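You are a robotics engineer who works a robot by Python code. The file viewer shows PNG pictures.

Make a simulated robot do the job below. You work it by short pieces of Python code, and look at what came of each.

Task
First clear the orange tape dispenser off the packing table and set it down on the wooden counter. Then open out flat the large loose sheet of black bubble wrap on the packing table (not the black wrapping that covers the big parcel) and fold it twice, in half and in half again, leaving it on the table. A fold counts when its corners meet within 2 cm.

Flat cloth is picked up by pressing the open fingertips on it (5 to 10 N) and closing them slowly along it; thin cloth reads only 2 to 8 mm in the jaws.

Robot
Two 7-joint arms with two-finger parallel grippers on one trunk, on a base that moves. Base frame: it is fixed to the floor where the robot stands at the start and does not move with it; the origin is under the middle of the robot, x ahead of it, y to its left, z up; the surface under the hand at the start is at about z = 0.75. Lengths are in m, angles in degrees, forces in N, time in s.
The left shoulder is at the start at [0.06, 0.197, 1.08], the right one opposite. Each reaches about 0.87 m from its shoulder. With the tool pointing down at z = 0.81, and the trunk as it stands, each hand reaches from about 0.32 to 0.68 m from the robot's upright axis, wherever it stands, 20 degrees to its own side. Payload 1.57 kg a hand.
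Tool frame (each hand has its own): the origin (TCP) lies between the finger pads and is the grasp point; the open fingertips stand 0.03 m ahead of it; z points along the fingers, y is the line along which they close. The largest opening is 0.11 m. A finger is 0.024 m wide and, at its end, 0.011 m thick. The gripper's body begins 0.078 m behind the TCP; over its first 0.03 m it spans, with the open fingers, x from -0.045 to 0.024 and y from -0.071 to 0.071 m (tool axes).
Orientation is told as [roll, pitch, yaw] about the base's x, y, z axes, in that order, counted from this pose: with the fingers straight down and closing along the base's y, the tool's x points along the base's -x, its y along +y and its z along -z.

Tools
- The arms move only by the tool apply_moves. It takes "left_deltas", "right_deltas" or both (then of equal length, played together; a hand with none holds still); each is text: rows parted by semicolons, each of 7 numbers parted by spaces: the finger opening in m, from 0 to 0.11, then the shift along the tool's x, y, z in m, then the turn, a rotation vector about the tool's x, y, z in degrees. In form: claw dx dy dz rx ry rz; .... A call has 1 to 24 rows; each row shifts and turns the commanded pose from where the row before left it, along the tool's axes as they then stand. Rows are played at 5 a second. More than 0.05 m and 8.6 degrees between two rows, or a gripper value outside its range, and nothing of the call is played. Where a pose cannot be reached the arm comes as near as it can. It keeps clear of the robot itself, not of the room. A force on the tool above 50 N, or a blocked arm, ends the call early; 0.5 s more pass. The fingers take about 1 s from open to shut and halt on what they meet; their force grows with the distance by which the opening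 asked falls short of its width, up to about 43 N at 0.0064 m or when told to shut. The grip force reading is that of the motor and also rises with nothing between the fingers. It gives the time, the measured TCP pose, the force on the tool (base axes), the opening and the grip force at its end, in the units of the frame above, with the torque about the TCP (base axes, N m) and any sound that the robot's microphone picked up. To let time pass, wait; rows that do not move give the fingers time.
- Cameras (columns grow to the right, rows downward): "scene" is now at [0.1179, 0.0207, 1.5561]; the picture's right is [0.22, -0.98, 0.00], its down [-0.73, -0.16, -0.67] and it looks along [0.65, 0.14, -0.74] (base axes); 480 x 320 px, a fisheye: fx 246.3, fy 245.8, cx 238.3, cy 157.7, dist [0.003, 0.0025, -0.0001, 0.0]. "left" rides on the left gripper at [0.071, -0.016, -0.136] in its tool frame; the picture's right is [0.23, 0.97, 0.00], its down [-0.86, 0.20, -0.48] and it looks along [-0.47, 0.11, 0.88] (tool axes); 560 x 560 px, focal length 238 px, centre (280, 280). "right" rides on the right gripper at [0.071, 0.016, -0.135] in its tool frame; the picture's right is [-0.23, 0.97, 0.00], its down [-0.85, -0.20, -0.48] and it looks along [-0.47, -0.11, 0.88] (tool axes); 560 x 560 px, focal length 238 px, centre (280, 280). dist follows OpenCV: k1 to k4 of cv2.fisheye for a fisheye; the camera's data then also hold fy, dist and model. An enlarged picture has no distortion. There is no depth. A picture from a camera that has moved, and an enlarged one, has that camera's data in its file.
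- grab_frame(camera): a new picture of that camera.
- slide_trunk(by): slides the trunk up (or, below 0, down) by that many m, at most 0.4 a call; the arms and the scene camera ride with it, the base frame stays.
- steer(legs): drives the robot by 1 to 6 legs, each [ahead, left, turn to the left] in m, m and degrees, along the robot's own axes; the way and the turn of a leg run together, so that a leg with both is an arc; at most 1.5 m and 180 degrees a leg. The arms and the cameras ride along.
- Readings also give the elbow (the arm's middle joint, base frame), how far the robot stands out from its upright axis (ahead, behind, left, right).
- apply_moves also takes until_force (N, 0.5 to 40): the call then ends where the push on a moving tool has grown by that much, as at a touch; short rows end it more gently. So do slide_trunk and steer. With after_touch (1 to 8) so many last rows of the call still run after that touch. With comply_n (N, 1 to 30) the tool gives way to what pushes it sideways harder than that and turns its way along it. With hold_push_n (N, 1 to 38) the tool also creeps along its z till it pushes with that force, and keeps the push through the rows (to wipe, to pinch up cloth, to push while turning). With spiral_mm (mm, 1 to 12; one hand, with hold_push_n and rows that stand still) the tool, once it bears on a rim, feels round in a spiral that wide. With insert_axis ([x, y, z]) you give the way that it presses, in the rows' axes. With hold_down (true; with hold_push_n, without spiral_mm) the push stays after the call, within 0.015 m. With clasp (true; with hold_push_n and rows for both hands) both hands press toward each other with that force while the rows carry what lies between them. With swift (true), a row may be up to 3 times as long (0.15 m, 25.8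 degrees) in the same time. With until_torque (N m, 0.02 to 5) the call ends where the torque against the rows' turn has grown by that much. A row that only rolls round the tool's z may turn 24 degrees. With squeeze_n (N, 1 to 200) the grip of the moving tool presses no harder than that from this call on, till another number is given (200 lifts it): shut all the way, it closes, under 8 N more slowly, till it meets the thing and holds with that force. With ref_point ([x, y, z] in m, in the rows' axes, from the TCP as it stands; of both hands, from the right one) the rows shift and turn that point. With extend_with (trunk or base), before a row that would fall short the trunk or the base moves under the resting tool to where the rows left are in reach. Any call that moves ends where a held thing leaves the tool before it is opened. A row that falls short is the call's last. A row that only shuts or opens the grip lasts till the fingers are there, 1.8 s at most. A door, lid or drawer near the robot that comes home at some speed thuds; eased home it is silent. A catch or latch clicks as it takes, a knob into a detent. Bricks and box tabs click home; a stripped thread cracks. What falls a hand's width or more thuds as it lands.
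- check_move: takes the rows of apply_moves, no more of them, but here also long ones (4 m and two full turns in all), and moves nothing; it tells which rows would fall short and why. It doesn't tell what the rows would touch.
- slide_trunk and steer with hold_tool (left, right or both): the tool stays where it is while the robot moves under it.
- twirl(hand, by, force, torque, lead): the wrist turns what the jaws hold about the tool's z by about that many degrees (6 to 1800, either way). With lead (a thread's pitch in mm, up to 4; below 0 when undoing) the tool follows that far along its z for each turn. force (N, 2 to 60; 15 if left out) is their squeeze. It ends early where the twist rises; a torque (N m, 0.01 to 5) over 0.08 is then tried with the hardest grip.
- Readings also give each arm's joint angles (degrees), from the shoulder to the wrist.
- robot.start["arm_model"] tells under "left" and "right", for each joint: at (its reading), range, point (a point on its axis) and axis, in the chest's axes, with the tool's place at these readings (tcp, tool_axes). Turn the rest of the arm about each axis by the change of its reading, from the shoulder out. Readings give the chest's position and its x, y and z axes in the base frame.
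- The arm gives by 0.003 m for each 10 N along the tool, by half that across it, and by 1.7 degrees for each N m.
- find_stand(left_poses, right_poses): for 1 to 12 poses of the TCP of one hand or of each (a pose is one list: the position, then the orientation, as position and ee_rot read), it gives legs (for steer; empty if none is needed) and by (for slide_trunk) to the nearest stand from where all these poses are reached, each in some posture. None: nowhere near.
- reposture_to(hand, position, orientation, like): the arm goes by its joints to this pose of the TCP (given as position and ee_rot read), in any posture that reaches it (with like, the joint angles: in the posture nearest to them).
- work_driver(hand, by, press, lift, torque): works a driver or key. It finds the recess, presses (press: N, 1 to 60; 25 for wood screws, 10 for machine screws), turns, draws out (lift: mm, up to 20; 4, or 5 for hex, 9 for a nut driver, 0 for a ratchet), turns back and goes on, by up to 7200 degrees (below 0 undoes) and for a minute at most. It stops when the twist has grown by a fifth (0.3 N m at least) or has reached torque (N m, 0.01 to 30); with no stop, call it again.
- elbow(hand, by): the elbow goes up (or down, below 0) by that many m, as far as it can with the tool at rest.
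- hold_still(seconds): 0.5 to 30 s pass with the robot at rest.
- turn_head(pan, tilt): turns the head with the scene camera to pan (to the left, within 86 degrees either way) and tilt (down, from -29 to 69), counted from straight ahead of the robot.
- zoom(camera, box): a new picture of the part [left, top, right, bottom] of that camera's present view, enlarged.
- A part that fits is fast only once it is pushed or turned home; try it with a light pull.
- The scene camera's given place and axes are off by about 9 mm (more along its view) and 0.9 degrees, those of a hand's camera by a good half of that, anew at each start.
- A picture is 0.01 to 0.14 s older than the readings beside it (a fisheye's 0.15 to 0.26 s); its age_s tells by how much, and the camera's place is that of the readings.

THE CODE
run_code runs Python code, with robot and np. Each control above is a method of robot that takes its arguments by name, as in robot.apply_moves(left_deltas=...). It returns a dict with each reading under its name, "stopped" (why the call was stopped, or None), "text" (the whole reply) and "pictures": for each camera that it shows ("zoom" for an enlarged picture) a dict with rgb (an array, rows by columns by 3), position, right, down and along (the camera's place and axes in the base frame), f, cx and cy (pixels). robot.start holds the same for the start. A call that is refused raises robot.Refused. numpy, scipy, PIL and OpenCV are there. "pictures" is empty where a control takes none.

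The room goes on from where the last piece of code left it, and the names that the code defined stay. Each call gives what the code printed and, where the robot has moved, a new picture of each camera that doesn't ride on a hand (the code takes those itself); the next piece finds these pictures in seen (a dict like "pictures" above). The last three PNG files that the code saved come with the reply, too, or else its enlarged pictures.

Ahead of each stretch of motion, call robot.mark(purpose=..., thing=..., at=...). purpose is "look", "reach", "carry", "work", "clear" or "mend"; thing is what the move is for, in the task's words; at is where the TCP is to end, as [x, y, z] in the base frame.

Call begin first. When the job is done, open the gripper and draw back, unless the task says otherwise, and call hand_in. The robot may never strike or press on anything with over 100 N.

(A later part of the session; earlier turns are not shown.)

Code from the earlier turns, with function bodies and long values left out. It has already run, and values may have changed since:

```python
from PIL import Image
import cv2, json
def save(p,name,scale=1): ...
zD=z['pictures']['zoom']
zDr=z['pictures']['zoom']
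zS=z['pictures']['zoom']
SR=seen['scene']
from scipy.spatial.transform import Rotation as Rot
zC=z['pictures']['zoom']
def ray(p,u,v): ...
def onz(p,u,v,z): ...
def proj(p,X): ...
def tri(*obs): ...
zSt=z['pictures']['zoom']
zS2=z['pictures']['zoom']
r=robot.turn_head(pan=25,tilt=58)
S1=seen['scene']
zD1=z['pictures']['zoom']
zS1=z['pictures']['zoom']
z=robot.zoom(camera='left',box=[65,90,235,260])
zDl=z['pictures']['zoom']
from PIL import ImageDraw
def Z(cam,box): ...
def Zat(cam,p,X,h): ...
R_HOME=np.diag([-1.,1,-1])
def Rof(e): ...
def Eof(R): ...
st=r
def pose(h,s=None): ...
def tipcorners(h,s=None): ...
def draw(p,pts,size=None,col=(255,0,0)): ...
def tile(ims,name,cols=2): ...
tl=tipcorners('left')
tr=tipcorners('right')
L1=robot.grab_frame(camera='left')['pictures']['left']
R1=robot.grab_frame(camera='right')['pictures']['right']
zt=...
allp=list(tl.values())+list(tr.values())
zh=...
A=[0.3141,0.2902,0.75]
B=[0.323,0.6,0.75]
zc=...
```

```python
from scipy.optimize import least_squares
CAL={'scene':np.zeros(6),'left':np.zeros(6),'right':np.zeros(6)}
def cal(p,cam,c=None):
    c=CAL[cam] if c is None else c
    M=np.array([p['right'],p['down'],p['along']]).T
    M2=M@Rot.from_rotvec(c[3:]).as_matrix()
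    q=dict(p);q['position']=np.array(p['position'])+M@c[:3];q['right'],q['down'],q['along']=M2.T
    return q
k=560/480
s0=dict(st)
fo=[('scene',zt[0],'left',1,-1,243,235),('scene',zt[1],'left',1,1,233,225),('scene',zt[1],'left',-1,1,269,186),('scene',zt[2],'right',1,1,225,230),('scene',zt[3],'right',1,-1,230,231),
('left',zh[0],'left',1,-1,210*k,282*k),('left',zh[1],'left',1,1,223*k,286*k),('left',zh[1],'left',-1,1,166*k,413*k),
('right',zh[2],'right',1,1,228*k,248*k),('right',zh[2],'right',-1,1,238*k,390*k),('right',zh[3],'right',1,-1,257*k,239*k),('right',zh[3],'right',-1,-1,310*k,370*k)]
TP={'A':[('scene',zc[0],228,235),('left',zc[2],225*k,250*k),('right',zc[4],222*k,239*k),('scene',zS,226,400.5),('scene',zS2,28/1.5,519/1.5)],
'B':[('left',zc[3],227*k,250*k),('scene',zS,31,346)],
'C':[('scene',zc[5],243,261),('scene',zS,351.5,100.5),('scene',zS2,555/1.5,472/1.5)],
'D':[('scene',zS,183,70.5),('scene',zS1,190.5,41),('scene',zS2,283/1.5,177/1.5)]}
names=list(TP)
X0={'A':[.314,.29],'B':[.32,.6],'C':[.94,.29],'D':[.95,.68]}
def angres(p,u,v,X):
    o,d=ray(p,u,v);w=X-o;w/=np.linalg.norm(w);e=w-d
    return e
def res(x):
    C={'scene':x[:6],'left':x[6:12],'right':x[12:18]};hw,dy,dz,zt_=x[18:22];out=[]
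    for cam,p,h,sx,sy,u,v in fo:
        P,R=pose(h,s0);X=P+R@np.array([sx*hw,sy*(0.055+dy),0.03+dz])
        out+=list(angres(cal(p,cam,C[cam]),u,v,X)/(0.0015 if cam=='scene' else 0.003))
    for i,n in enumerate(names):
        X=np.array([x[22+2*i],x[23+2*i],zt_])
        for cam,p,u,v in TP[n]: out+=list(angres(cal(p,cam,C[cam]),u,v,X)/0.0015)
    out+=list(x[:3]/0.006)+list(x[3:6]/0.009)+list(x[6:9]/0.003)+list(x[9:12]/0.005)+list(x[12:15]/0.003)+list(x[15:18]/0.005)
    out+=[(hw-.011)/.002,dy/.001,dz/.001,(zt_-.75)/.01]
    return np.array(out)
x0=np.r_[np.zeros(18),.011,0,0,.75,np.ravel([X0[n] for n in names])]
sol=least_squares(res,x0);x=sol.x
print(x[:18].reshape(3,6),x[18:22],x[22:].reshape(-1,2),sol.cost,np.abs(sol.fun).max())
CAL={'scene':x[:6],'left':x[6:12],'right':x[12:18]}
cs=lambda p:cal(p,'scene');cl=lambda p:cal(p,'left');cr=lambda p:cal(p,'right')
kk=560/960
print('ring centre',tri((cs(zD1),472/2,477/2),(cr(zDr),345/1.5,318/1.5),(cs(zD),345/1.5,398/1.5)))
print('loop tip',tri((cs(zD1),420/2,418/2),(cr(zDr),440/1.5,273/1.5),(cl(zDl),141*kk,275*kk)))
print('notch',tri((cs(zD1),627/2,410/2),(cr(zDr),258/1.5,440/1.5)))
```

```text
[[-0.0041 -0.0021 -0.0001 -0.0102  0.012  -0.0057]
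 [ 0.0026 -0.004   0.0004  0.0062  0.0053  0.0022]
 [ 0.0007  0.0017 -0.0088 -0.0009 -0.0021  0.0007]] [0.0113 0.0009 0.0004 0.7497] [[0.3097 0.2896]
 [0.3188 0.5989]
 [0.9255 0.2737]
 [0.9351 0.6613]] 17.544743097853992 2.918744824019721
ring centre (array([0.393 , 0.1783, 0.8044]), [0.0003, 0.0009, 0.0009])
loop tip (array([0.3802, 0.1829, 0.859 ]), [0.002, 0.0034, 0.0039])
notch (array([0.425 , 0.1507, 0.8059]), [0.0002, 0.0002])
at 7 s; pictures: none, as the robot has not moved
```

```python
def projN(p,X):
    d=X-np.array(p['position']); x,y,zz=d@np.array(p['right']),d@np.array(p['down']),d@np.array(p['along'])
    if p.get('model')=='fisheye':
        r=np.hypot(x,y); th=np.arctan2(r,zz); k=p['dist']; td=th*(1+k[0]*th**2+k[1]*th**4+k[2]*th**6)
        return p['cx']+p['f']*td*x/r,p['cy']+p['fy']*td*y/r
    zz=np.where(zz>1e-3,zz,1e-3)
    return p['cx']+p['f']*x/zz,p['cy']+p['f']*y/zz
def ortho(p,z,xr=(0.28,0.98),yr=(-0.05,0.7),res=0.0008,grid=0.05,gain=1.0):
    xs=np.arange(xr[1],xr[0],-res);ys=np.arange(yr[1],yr[0],-res)
    Y,X=np.meshgrid(ys,xs);P=np.stack([X,Y,np.full_like(X,z)],-1)
    u,v=projN(p,P)
    im=cv2.remap(p['rgb'],(u-.5).astype('f4'),(v-.5).astype('f4'),cv2.INTER_CUBIC)
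    if gain!=1: im=(255*(im/255.)**(1/gain)).astype('u1')
    im=Image.fromarray(im);d=ImageDraw.Draw(im,'RGBA')
    if grid:
        for gx in np.arange(np.ceil(xr[0]/grid)*grid,xr[1],grid):
            r_=(xr[1]-gx)/res;d.line([0,r_,im.width,r_],fill=(0,255,255,60));d.text((2,r_-10),'%.2f'%gx,fill=(0,255,255,255))
        for gy in np.arange(np.ceil(yr[0]/grid)*grid,yr[1],grid):
            c=(yr[1]-gy)/res;d.line([c,0,c,im.height],fill=(0,255,255,60));d.text((c+2,2),'%.2f'%gy,fill=(0,255,255,255))
    return im
ortho(cs(zS1),0.78).save('z1.png')
tile([ortho(cs(zD1),0.805,(0.32,0.55),(0.07,0.3),0.0004,0.02),ortho(cr(zDr),0.805,(0.32,0.55),(0.07,0.3),0.0004,0.02)],'z2.png')
print('green',onz(cs(zD1),139,213,0.75),onz(cs(zD1),132,196,0.765))
print('green tri',tri((cs(zD1),270/2,428/2),(cs(zS2),146/1.5,583/1.5)))
# stool, basket, armchair
for nm,(u,v) in dict(a=(243,40),b=(290,106),c=(400,70),d=(425,0)).items(): print('stool',nm,onz(cl(L1),u,v,.45))
print('stool corner',tri((cs(zSt),380/1.5,443/1.5),(cl(L1),400,75)))
for (u,v) in [(470,480),(530,325),(810,520),(530,585),(700,630)]: print('chair',onz(cs(SR),u/2,v/2,0.6),onz(cs(SR),u/2,v/2,0.0))
print('chair arm',onz(cr(R1),122,177,.6),onz(cr(R1),50,30,.6))
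print('basket',onz(cl(L1),400,122,.3),onz(cl(L1),255,85,.3),onz(cl(L1),440,20,.3),onz(cr(R1),350,92,0),onz(cr(R1),340,20,0))
```

```text
green [0.4058 0.2411 0.75  ] [0.4071 0.2451 0.765 ]
green tri (array([0.3774, 0.2247, 0.8181]), [0.001, 0.001])
stool a [0.1524 0.2635 0.45  ]
stool b [0.2447 0.3948 0.45  ]
stool c [0.1201 0.628  0.45  ]
stool d [0.0035 0.6273 0.45  ]
stool corner (array([0.0865, 0.685 , 0.3361]), [0.0148, 0.0148])
chair [ 0.2391 -0.765   0.6   ] [ 0.3475 -1.1765  0.    ]
chair [ 0.2079 -1.4215  0.6   ] [ 0.2972 -2.235   0.    ]
chair [-0.6442 -0.7883  0.6   ] [-1.0768 -1.2139  0.    ]
chair [ 0.0475 -0.5279  0.6   ] [ 0.0385 -0.794   0.    ]
chair [-0.3239 -0.4759  0.6   ] [-0.5604 -0.7101  0.    ]
chair arm [ 0.2748 -0.3837  0.6   ] [ 0.0101 -0.3786  0.6   ]
basket [0.1852 0.7338 0.3   ] [0.198  0.2854 0.3   ] [-0.0445  0.7335  0.3   ] [0.1679 0.329  0.    ] [-0.0526  0.3127  0.    ]
at 7 s; pictures: z1.png, z2.png
```

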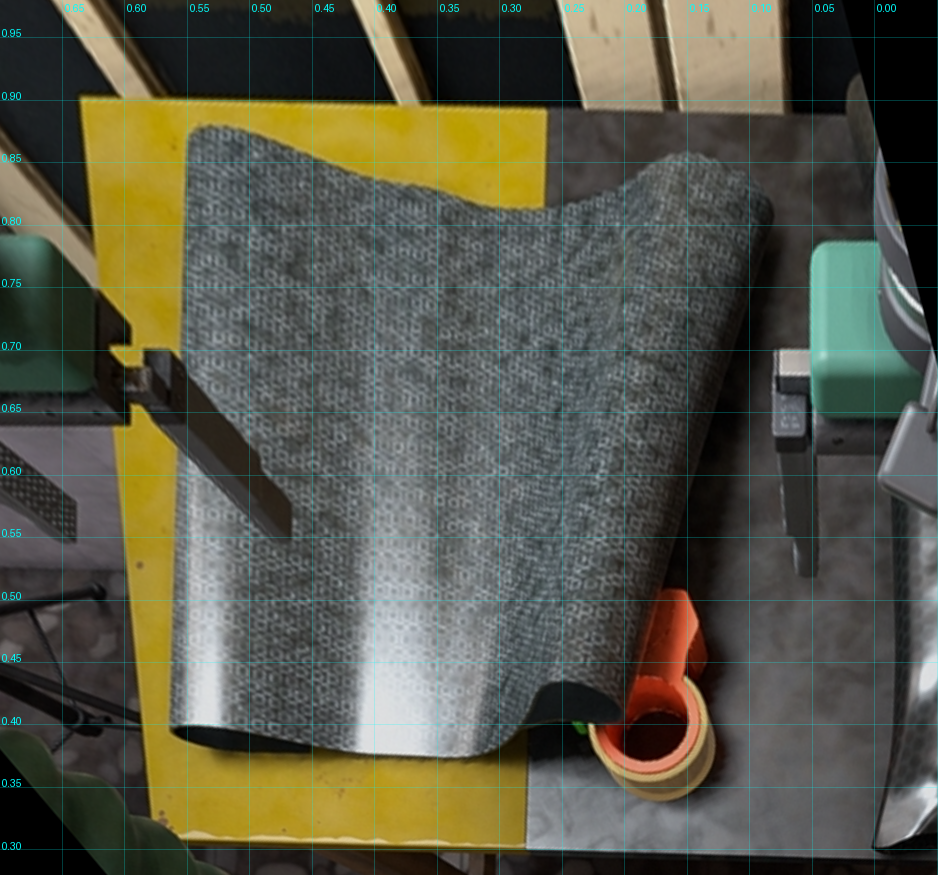

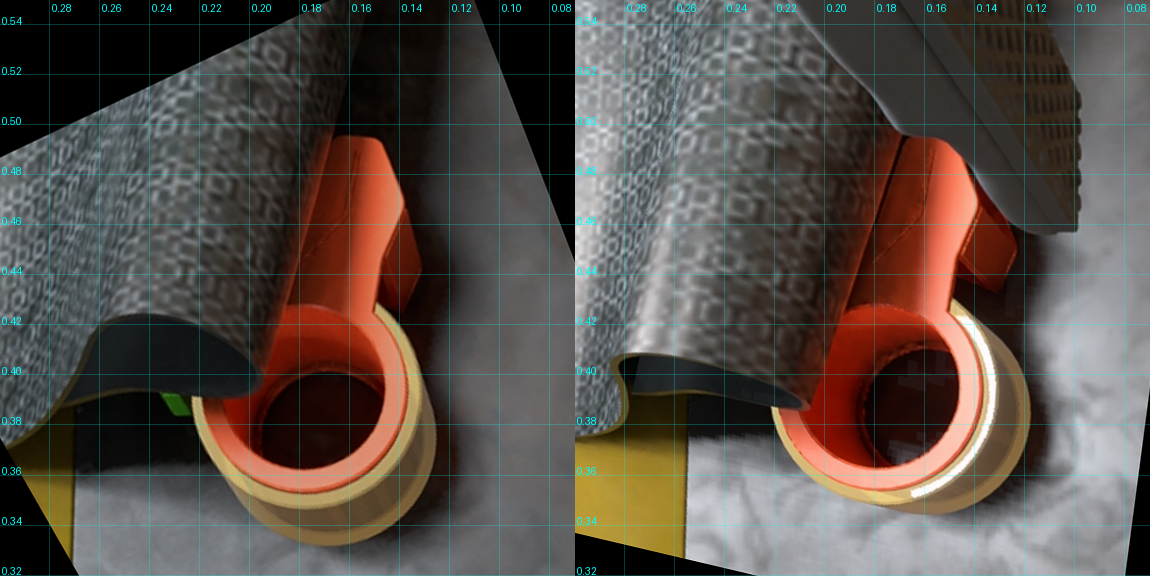

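```python
from scipy.spatial.transform import Slerp
from scipy.interpolate import PchipInterpolator
def brief(s,hs=('left','right')):
    print('t',s['time'],'stopped',s['stopped'])
    for h in hs: print(h,s[h+'_position'],s[h+'_ee_rot'],'F',s[h+'_contact_force'],'open',s[h+'_opening'],'grip',s[h+'_finger_force'],'J',s[h+'_joint angles'])
    extra=[l for l in s['text'].split('\n') if not l.startswith(('time','left_','right_','trunk travel','stands out','chest','head pan'))]
    print(' | '.join(extra))
GR={'left':0.11,'right':0.11}
def asR(e): 
    e=np.array(e,float); return e if e.shape==(3,3) else Rof(e)
def dense(h,wps,start=None):
    p0,R0=start or pose(h)
    P=[np.array(p0)];Rs=[R0];G=[GR[h]]
    for w in wps:
        P.append(np.array(w[0],float));Rs.append(Rs[-1] if len(w)<2 or w[1] is None else asR(w[1]));G.append(G[-1] if len(w)<3 or w[2] is None else w[2])
    return np.array(P),Rot.from_matrix(np.array(Rs)),np.array(G)
def plan(left=None,right=None,step=0.03,astep=6.5,n=None,ease=True,starts={}):
    D={h:dense(h,w,starts.get(h)) for h,w in (('left',left),('right',right)) if w}
    seg=np.max([np.maximum(np.linalg.norm(np.diff(P,axis=0),axis=1)/step,np.degrees((R[:-1].inv()*R[1:]).magnitude())/astep) for P,R,G in D.values()],axis=0)
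    seg=np.maximum(seg,0.3);T=np.r_[0,np.cumsum(seg)]
    N=n or int(np.ceil(T[-1]*(1.2 if ease else 1)))
    s=np.arange(1,N+1)/N
    if ease and N>3: s=s-0.5*np.sin(2*np.pi*s)/(2*np.pi)*0.8
    t=np.clip(s*T[-1],0,T[-1]);out={}
    for h,(P,R,G) in D.items():
        pp=PchipInterpolator(T,P)(t) if len(T)>2 else P[0]+np.outer(t/T[-1],P[1]-P[0])
        rr=Slerp(T,R)(t);gg=np.interp(t,T,G)
        out[h]=(P[0],R[0],pp,rr,gg)
    return out
def rows(pl):
    p,R,pp,rr,gg=pl;o=[]
    for i in range(len(pp)):
        d=R.inv().apply(pp[i]-p);rv=np.degrees((R.inv()*rr[i]).as_rotvec())
        o.append([gg[i],*d,*rv]);p=pp[i];R=rr[i]
    return o
def txt(o): return '; '.join(' '.join('%.5f'%v for v in r_) for r_ in o)
def check(pl):
    rw={h:rows(v) for h,v in pl.items()};N=len(next(iter(rw.values())))
    if N>24:
        idx=np.unique(np.linspace(0,N-1,24).round().astype(int))
        rw={h:rows((v[0],v[1],v[2][idx],v[3][idx],v[4][idx])) for h,v in pl.items()}
    c=robot.check_move(**{h+'_deltas':txt(o) for h,o in rw.items()});print(N,'rows:',c['text']);return c
def play(rw,quiet=False,**kw):
    global st
    N=len(next(iter(rw.values())));nch=int(np.ceil(N/24));sz=int(np.ceil(N/nch))
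    for i in range(0,N,sz):
        st=robot.apply_moves(**{h+'_deltas':txt(o[i:i+sz]) for h,o in rw.items()},**kw)
        for h,o in rw.items(): GR[h]=o[min(i+sz,N)-1][0]
        if st['stopped']: break
    if not quiet: brief(st,list(rw))
    return st
def run(pl,**kw): return play({h:rows(v) for h,v in pl.items()},**kw)
def go(left=None,right=None,step=0.03,astep=6.5,n=None,ease=True,**kw): return run(plan(left,right,step,astep,n,ease),**kw)
def grip(left=None,right=None,n=1,**kw):
    return play({h:[[g,0,0,0,0,0,0]]*n for h,g in (('left',left),('right',right)) if g is not None},**kw)
def G_(cam): return robot.grab_frame(camera=cam)['pictures'][cam]
cen=np.array([0.394,0.177]);rad=np.array([-0.6,-0.8]);gp=cen+0.0382*rad
print(gp)
pl=plan(right=[([gp[0]-0.003,gp[1]-0.03,0.96],[0,0,-30],0.045),([gp[0],gp[1],0.865],[0,0,-36.9],0.036)])
check(pl)
robot.mark(purpose='reach',thing='orange tape dispenser',at=[gp[0],gp[1],0.803])
run(pl)
R2=G_('right');
draw(cr(R2),[[*(cen+r_*np.array([np.cos(a),np.sin(a)])),0.805] for a in np.arange(0,6.28,.4) for r_ in (.032,.046)],1000).save('z1.png')
```

```text
[0.3711 0.1464]
12 rows: every row is in reach
t 10.9 stopped None
right [0.3715, 0.1448, 0.8665] [0.2, 0.0, -37.0] F [-0.4, 0.3, -1.7] open 0.0358 grip 0.0 J [-24.9, 40.9, 30.8, 98.3, -26.8, 47.9, 104.5]
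right joints allow a turn about the tool's z of: [0.0, -300.0] | robot x, y, heading: [0.0006, 0.0015, 0.1]
at 11 s; pictures: scene, z1.png
```

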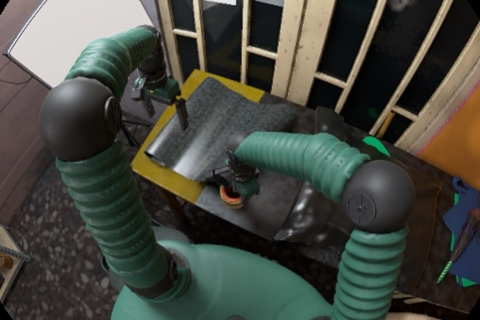

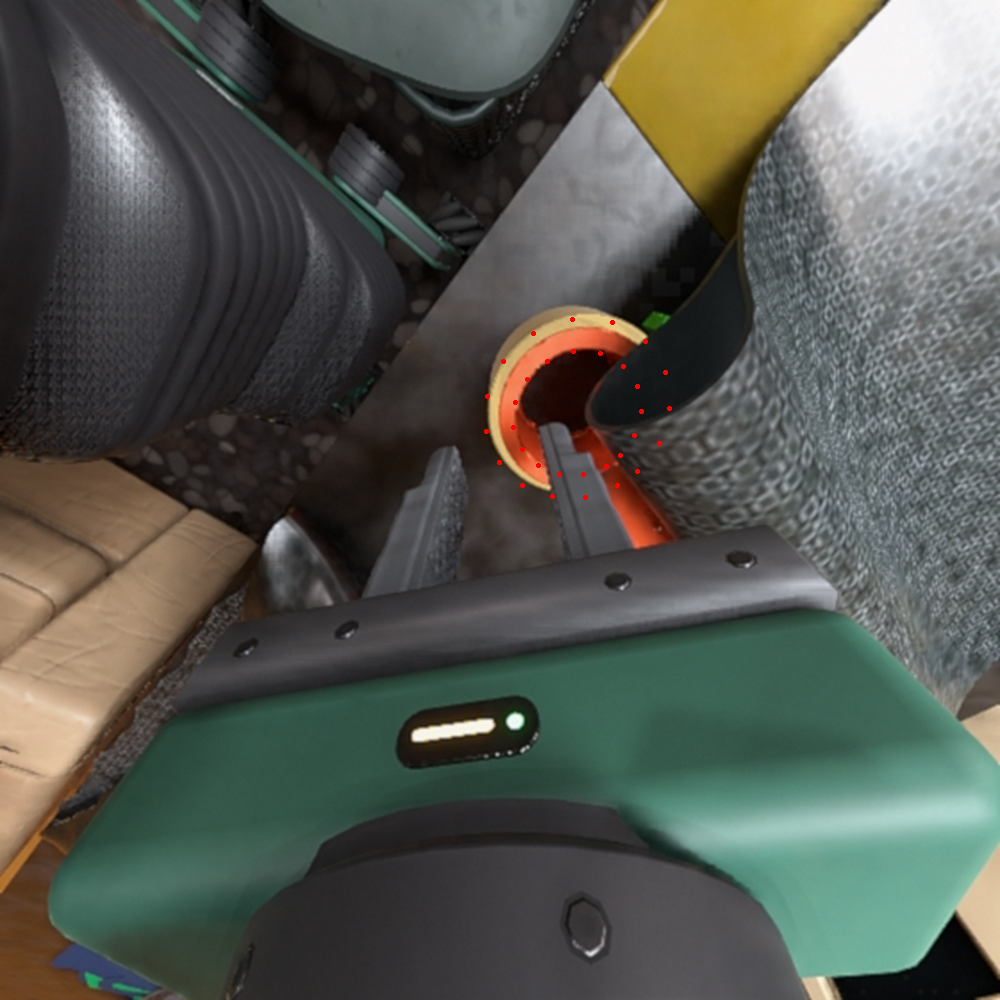

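```python
R2=G_('right'); print(R2['position'],R2['age_s'])
zR2=Z('right',[240,100,440,300])
draw(cr(zR2),[[*(cen+r_*np.array([np.cos(a),np.sin(a)])),0.805] for a in np.arange(0,6.28,.4) for r_ in (.032,.046)],1000).save('z1.png')
ortho(cr(zR2),0.805,(0.32,0.55),(0.07,0.3),0.0003,0.02).save('z2.png')
```

```text
[0.3232 0.1994 1.0039] 0.109
at 11 s; pictures: z1.png, z2.png
```

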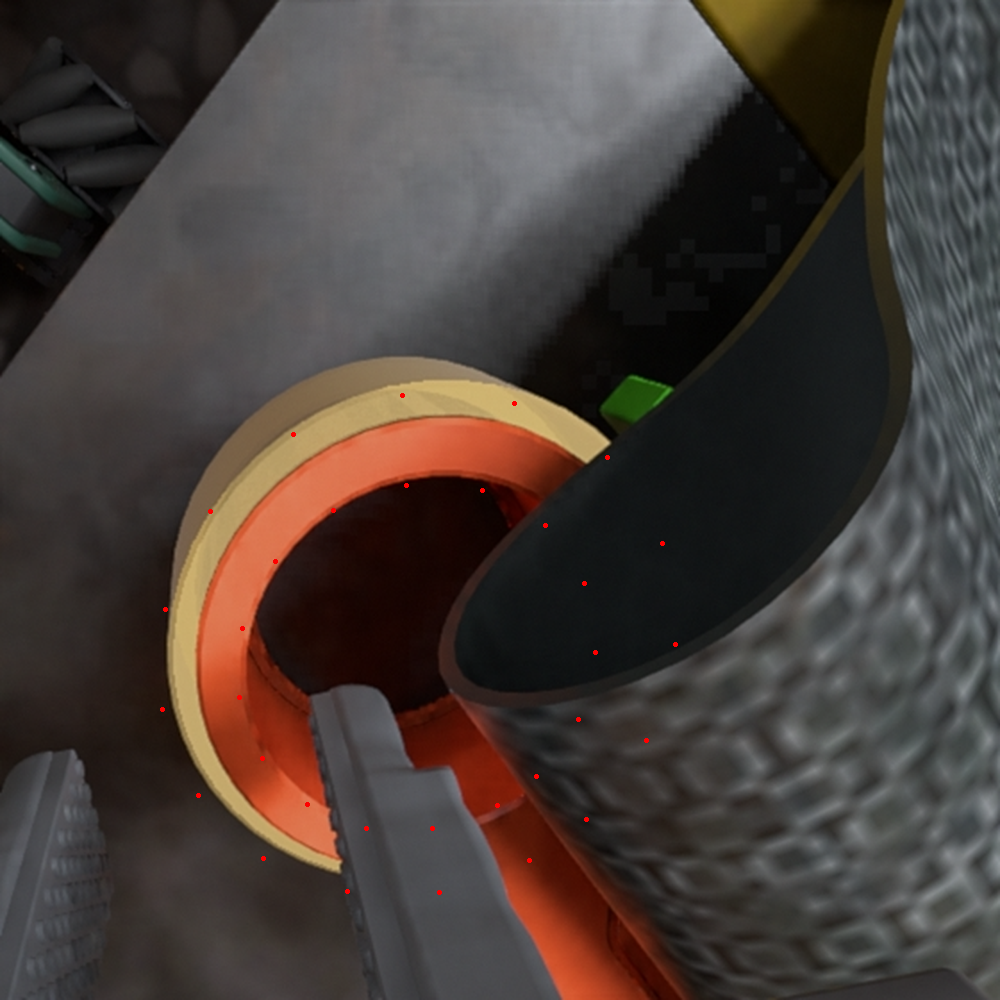

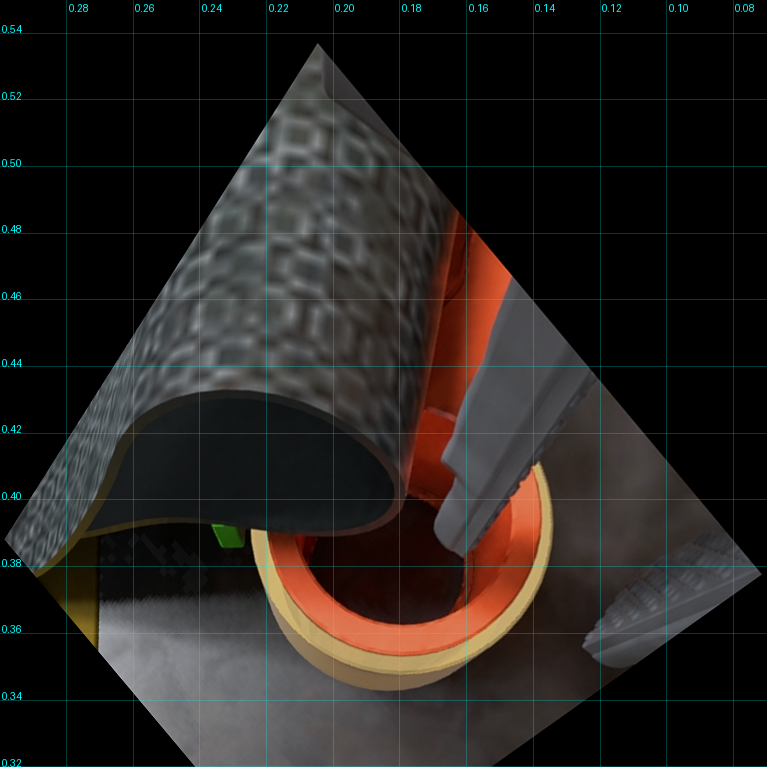

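```python
cen=np.array([0.3935,0.179]);gp=cen+0.0382*rad
go(right=[([gp[0],gp[1],0.804],[0,0,-36.9],0.036)],step=0.016)
grip(right=0.0,squeeze_n=35)
R3=G_('right');save(R3,'z1.png',1.6)
```

```text
t 12.3 stopped None
right [0.3703, 0.1483, 0.8046] [-0.1, 0.0, -36.9] F [-0.5, 0.1, -0.8] open 0.0358 grip 0.2 J [-26.6, 49.4, 29.2, 97.4, -33.5, 42.1, 109.5]
right joints allow a turn about the tool's z of: [0.0, -300.0] | robot x, y, heading: [0.0006, 0.0015, 0.1]
t 13.3 stopped None
right [0.3701, 0.1482, 0.8046] [-0.2, -0.1, -36.9] F [0.3, 0.3, -0.1] open 0.0166 grip 31.1 J [-26.7, 49.3, 29.1, 97.4, -33.4, 42.2, 109.6]
right joints allow a turn about the tool's z of: [0.0, -300.0] | robot x, y, heading: [0.0006, 0.0015, 0.1]
at 13 s; pictures: scene, z1.png
```

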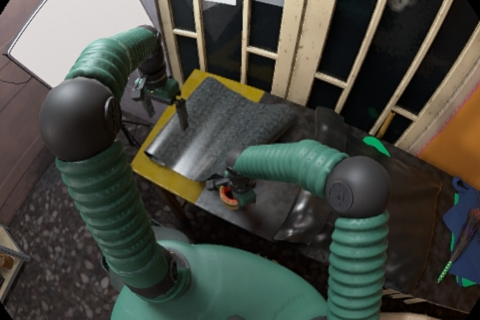

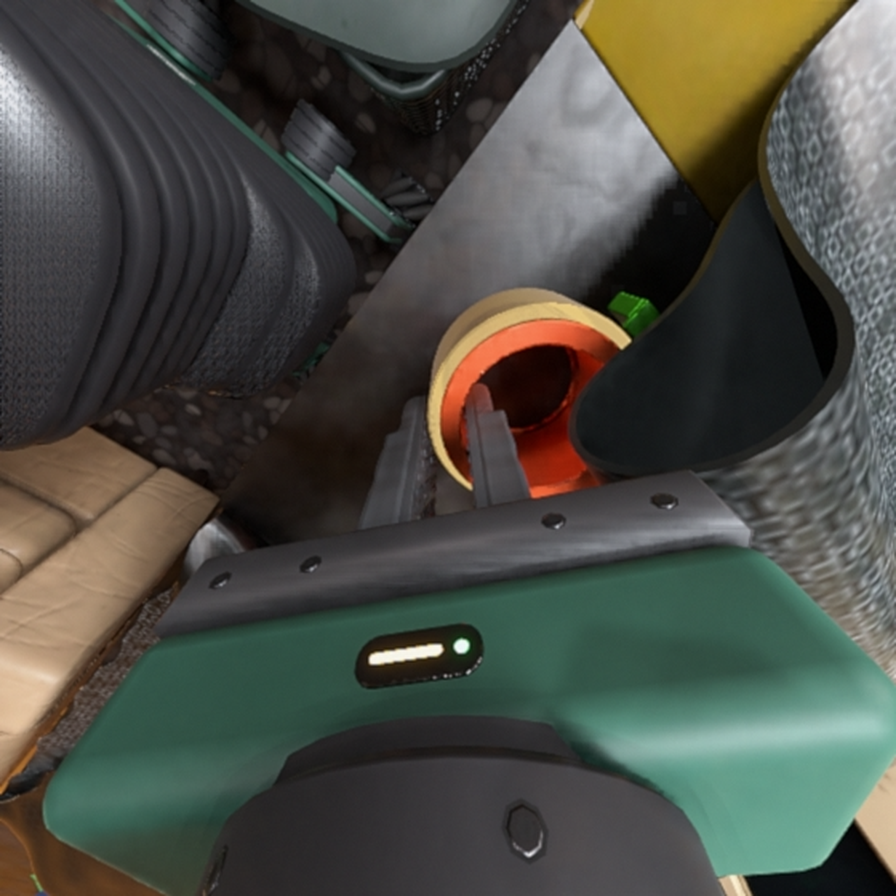

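```python
zR3=Z('right',[330,130,470,270]); save(zR3,'z2.png',1.5)
pl=plan(right=[([gp[0]-0.012,gp[1]-0.022,0.809],None),([gp[0]-0.045,gp[1]-0.072,0.815],None),([gp[0]-0.055,gp[1]-0.09,0.90],None),([0.33,0.02,1.02],[0,0,-30]),([0.37,-0.12,1.07],[0,0,-20])],step=0.024)
check(pl)
robot.mark(purpose='carry',thing='orange tape dispenser',at=[0.37,-0.12,1.07])
run(pl)
R4=G_('right');
zS3=Z('scene',[125,60,315,250]);save(zS3,'z1.png',2)
save(R4,'z3.png',1.5)
```

```text
23 rows: every row is in reach
t 18.5 stopped None
right [0.3693, -0.1202, 1.0683] [0.2, 0.0, -20.2] F [-0.7, 0.4, -1.6] open 0.0166 grip 30.5 J [20.8, -4.5, 32.8, 115.0, 2.8, 68.6, 31.0]
right joints allow a turn about the tool's z of: [140.0, -200.0] | robot x, y, heading: [0.0006, 0.0015, 0.1]
at 18 s; pictures: scene, z2.png, z1.png, z3.png
```

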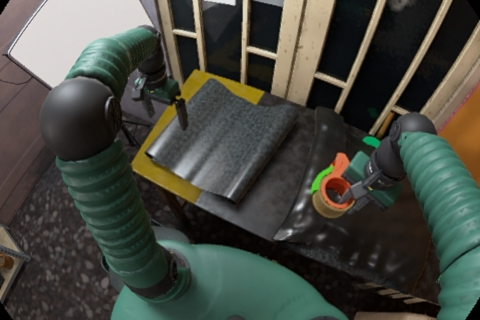

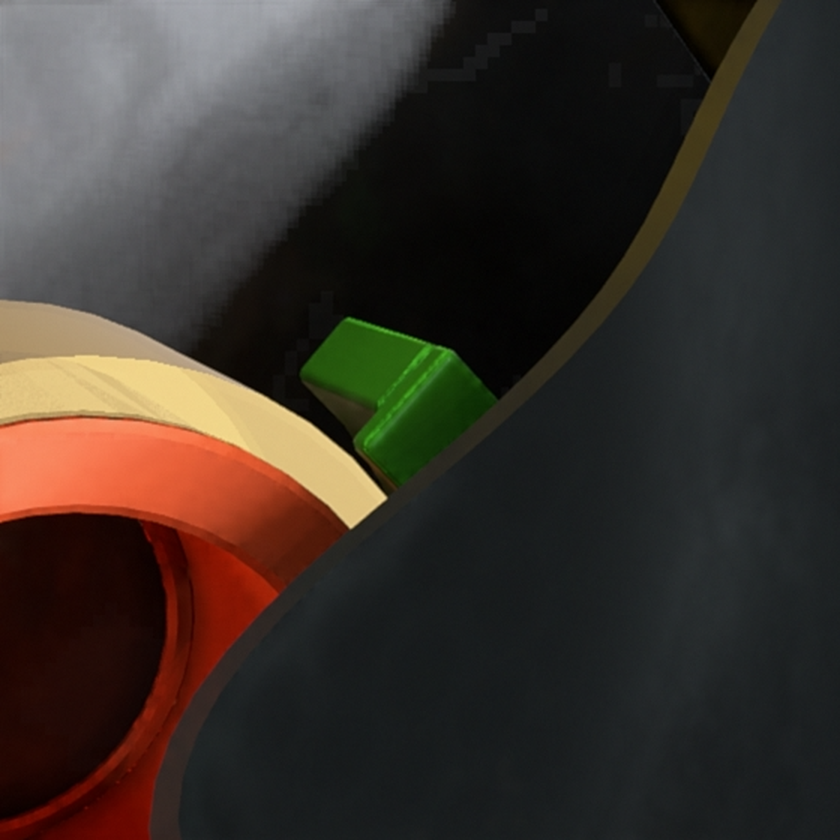

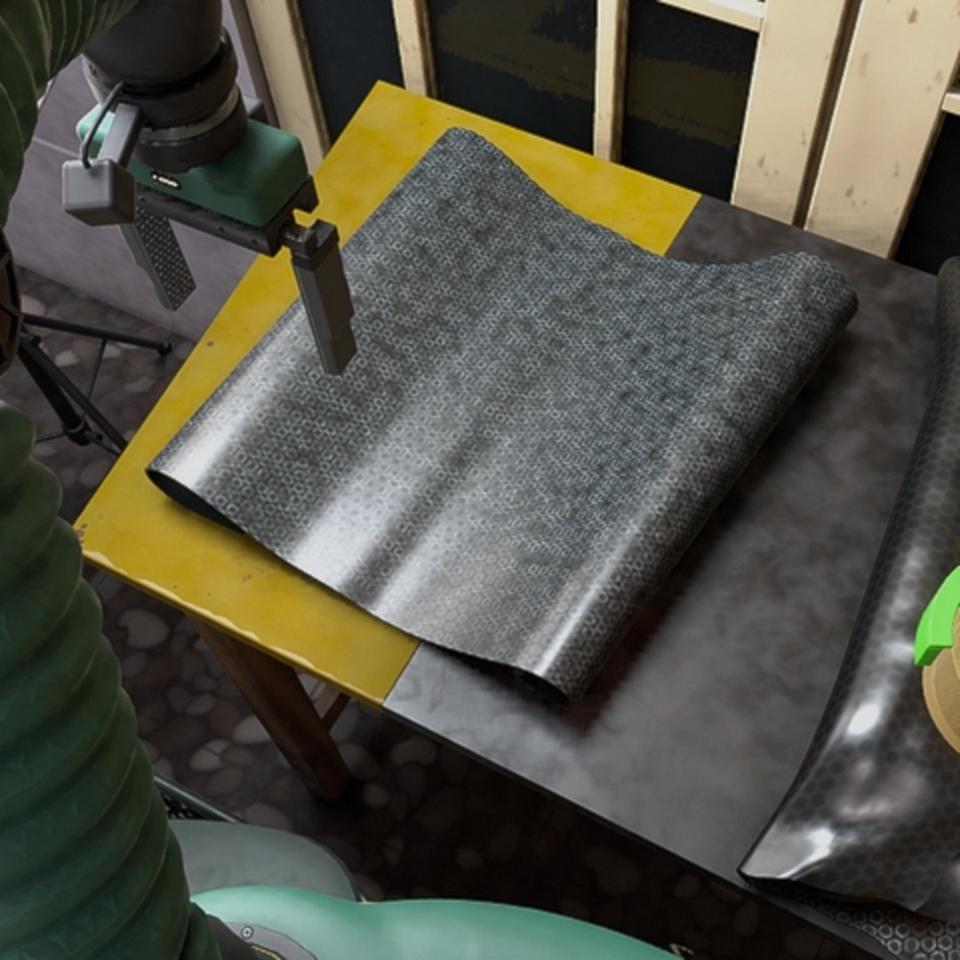

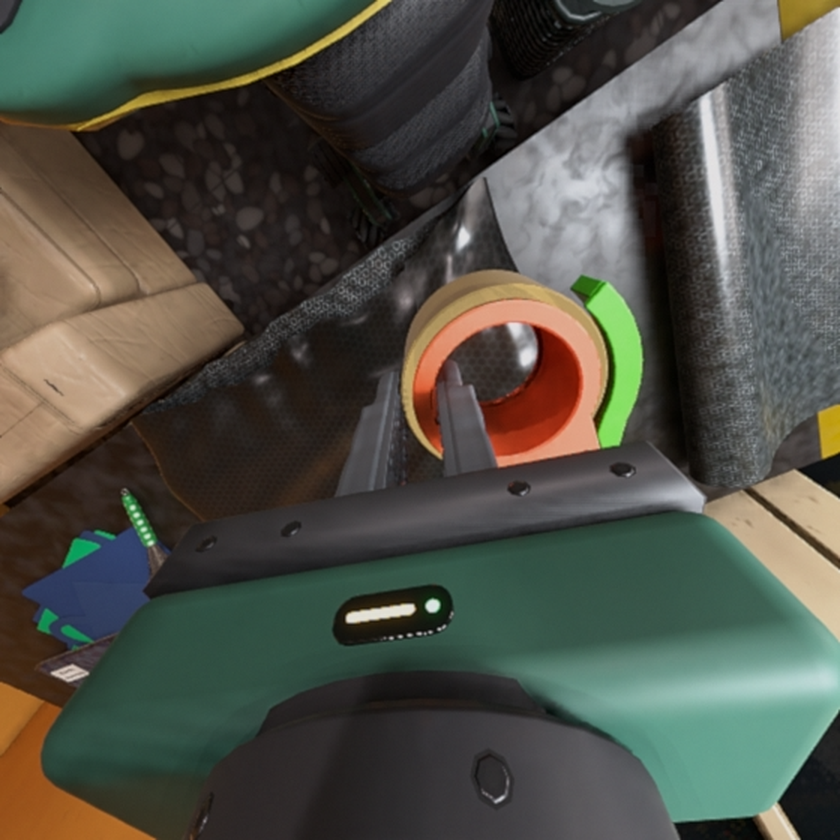

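```python
S3=seen['scene']
robot.mark(purpose='carry',thing='orange tape dispenser',at=[-1.09,0.12,1.07])
st=robot.steer(legs=[[-0.72,0,0],[0,0,180]]);brief(st)
st=robot.turn_head(pan=0,tilt=38)
S4=st['pictures'].get('scene') or G_('scene')
zC1=Z('scene',[110,60,370,260]);save(zC1,'z1.png',2)
```

```text
t 29.7 stopped None
left [-1.1348, -0.4271, 1.0368] [-0.1, 0.1, -177.6] F [-0.4, 0.4, -0.8] open 0.1101 grip 0.0 J [26.8, 15.7, -3.6, 97.1, 1.1, 67.2, -30.6]
right [-1.1028, 0.0996, 1.0674] [0.1, 0.0, 162.2] F [-0.2, -0.9, 0.3] open 0.0166 grip 29.6 J [20.8, -4.5, 32.7, 115.1, 2.8, 68.5, 30.9]
robot x, y, heading: [-0.7269, -0.0061, -177.5]
at 31 s; pictures: scene, z1.png
```

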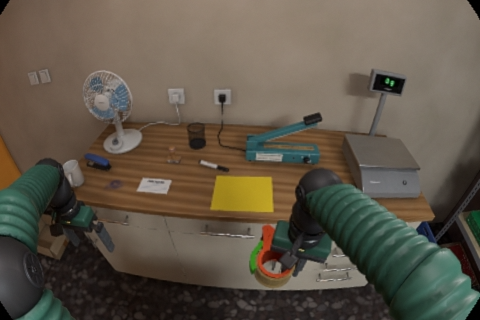

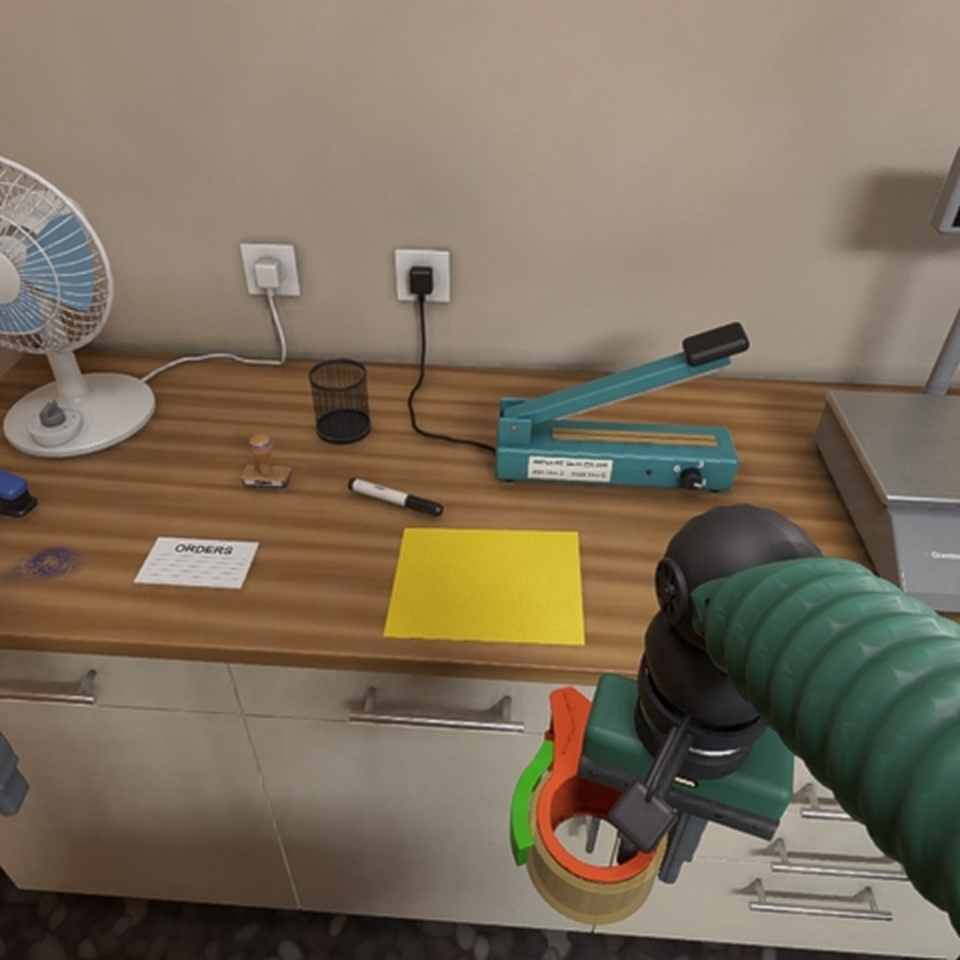

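```python
S4=seen['scene']
zC2=Z('scene',[380,170,460,250]);save(zC2,'z2.png',1.5)
print(tri((cs(zC),146/1.5,95/1.5),(cs(S4),435,217)))
L4=G_('left');R5=G_('right')
ortho(cs(zC1),0.88,(-2.1,-1.35),(-0.55,0.65),0.0012).rotate(180).save('z1.png')
tile([Image.fromarray(L4['rgb']),Image.fromarray(R5['rgb'])],'z3.png')
```

```text
(array([-1.3513,  0.8063,  0.8847]), [0.0069, 0.0069])
at 31 s; pictures: z2.png, z1.png, z3.png
```

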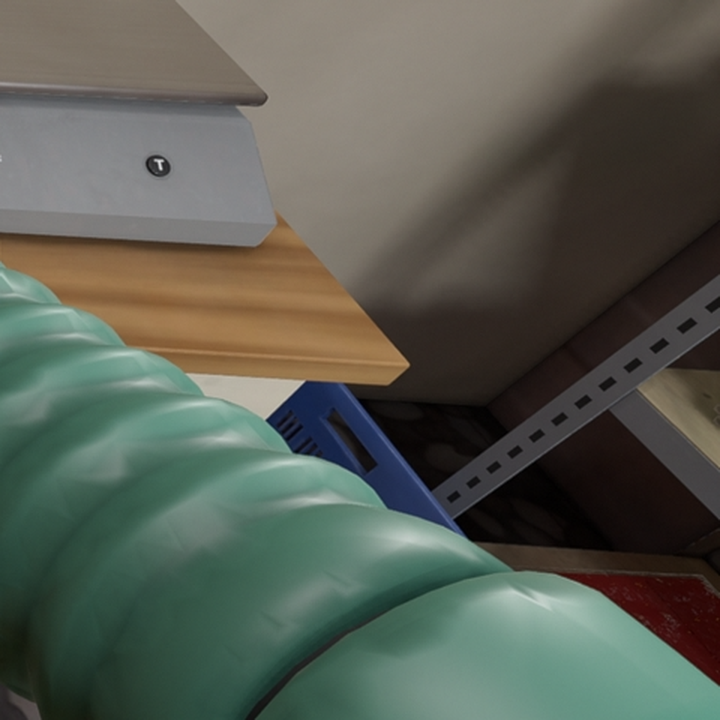

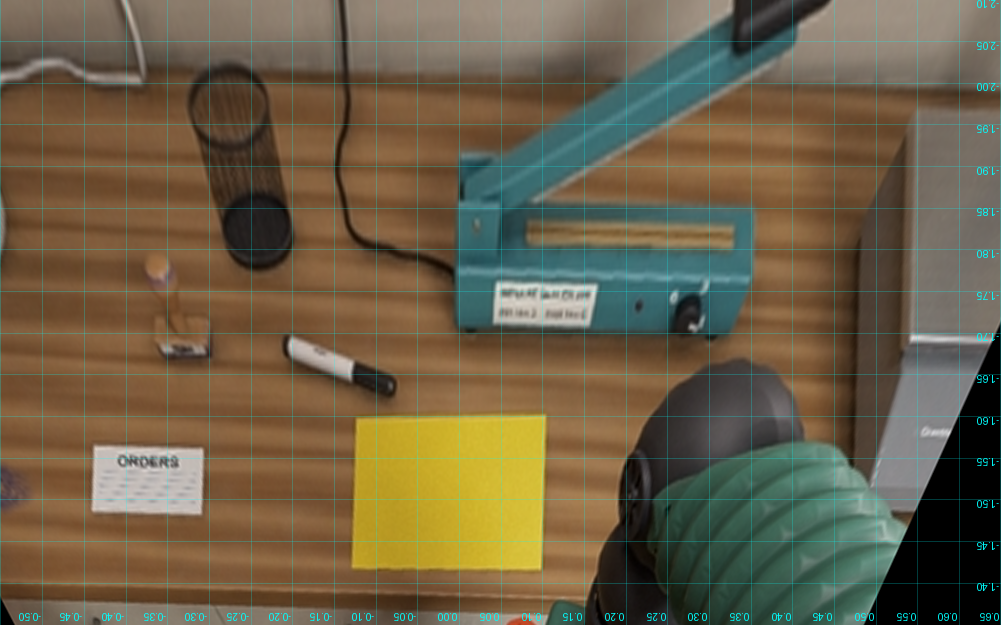

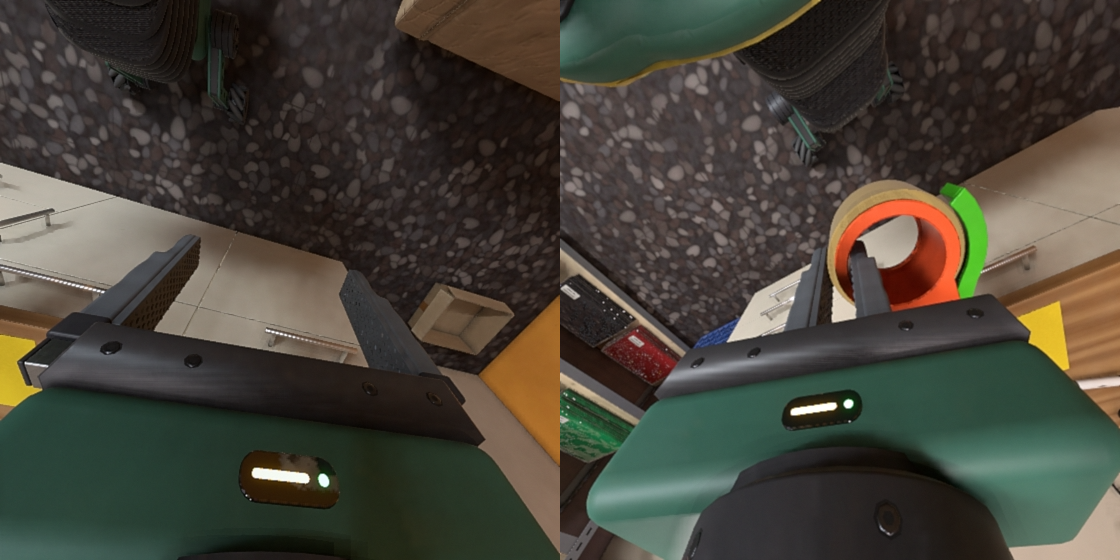

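```python
robot.mark(purpose='carry',thing='orange tape dispenser',at=[-1.35,0.12,1.07])
st=robot.steer(legs=[[0.25,-0.02,0]]);brief(st)
S5=G_('scene');R5=G_('right')
zC3=Z('scene',[220,130,420,320]);save(zC3,'z1.png',2);save(R5,'z2.png',1.5)
```

```text
t 32.9 stopped None
left [-1.3836, -0.4201, 1.0381] [-0.1, -0.2, -177.5] F [-0.3, 0.0, 0.2] open 0.1101 grip 0.1 J [26.8, 15.5, -3.6, 97.2, 1.1, 67.2, -30.7]
right [-1.3541, 0.1074, 1.0693] [0.3, -0.1, 162.6] F [0.5, 0.7, -1.8] open 0.0166 grip 29.9 J [20.9, -4.8, 32.7, 115.3, 3.0, 68.5, 30.8]
robot x, y, heading: [-0.9799, 0.0046, -177.2]
at 33 s; pictures: scene, z1.png, z2.png
```

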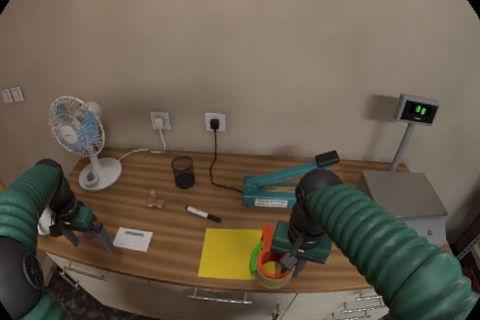

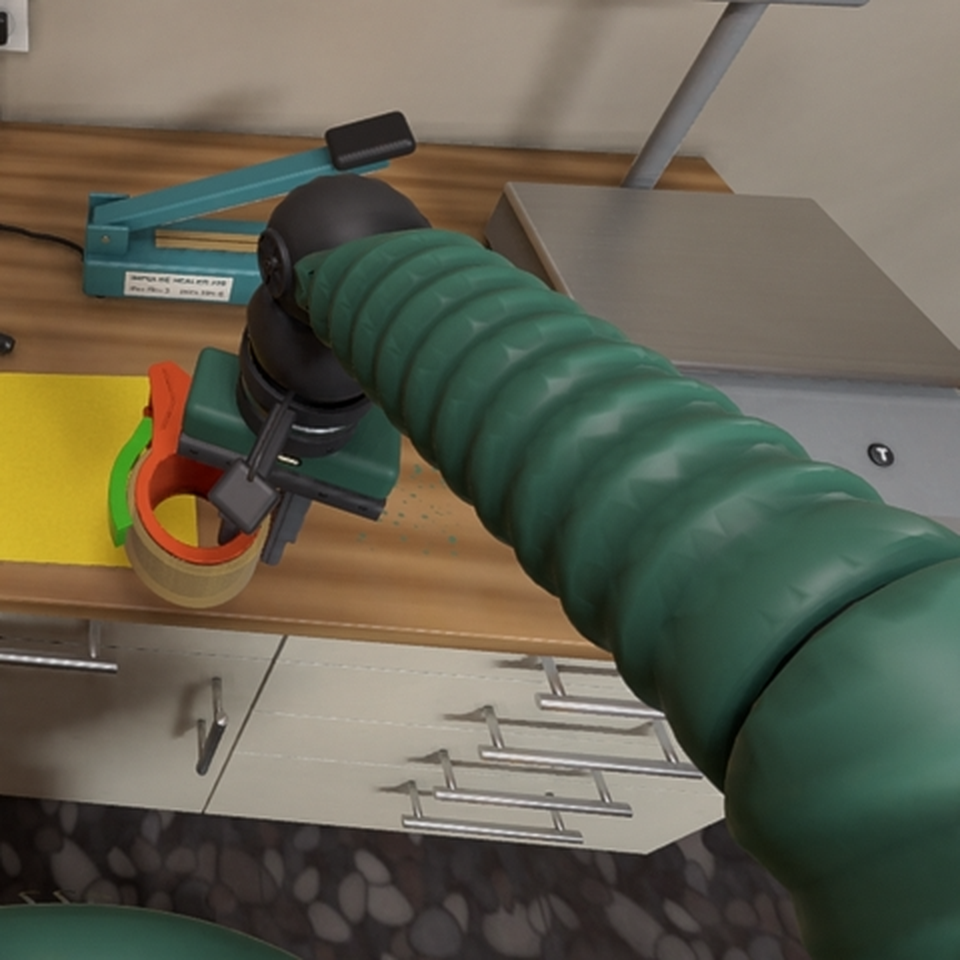

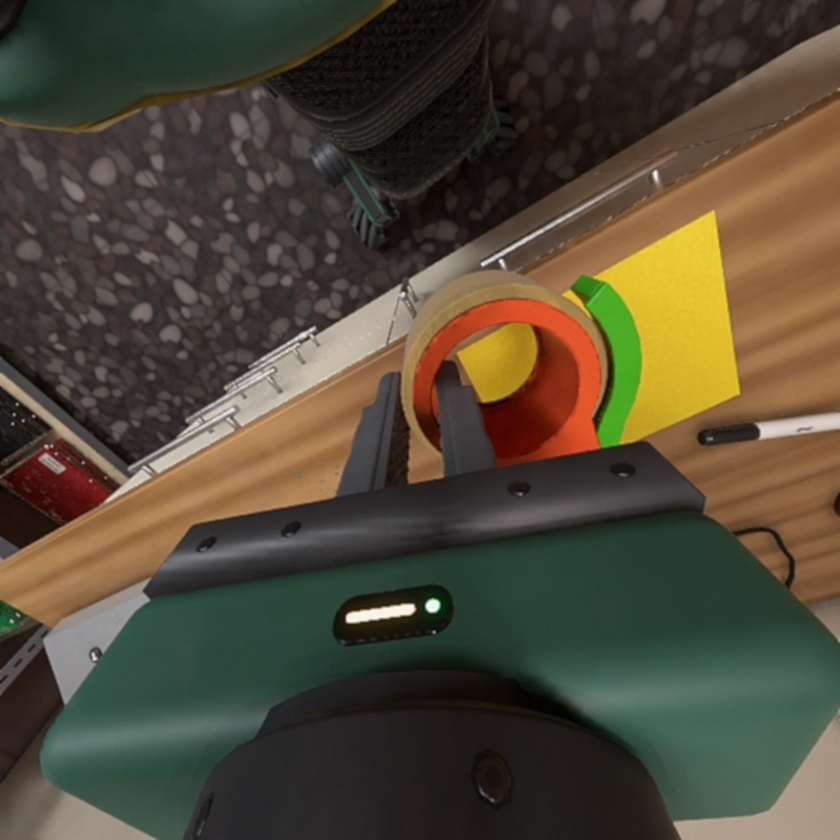

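```python
print(tri((cs(zC1),385/2,636/2),(cr(R5),714/1.5,210/1.5),(cs(S5),198.5,277)))
print(tri((cs(zC1),405/2,528/2),(cr(R5),739/1.5,394/1.5),(cs(S5),206.5,228.5)))
pl=plan(right=[([-1.46,0.235,1.02],None),([-1.475,0.255,0.975],[0,0,158])])
check(pl)
robot.mark(purpose='carry',thing='orange tape dispenser',at=[-1.475,0.255,0.94])
run(pl)
R6=G_('right');save(R6,'z2.png',1.5)
zC4=Z('scene',[240,150,400,310]);save(zC4,'z1.png',2)
```

```text
(array([-1.3905, -0.1221,  0.9132]), [0.0011, 0.0007, 0.0015])
(array([-1.5653, -0.1199,  0.9086]), [0.0021, 0.0024, 0.0022])
9 rows: every row is in reach
t 35.8 stopped None
right [-1.4742, 0.2576, 0.9724] [-0.2, -0.2, 158.0] F [-0.5, 0.8, -2.1] open 0.0166 grip 30.3 J [27.0, 22.5, 20.5, 101.4, -9.4, 57.5, 21.7]
right joints allow a turn about the tool's z of: [160.0, -230.0] | robot x, y, heading: [-0.9794, 0.0047, -177.2]
at 36 s; pictures: scene, z2.png, z1.png
```

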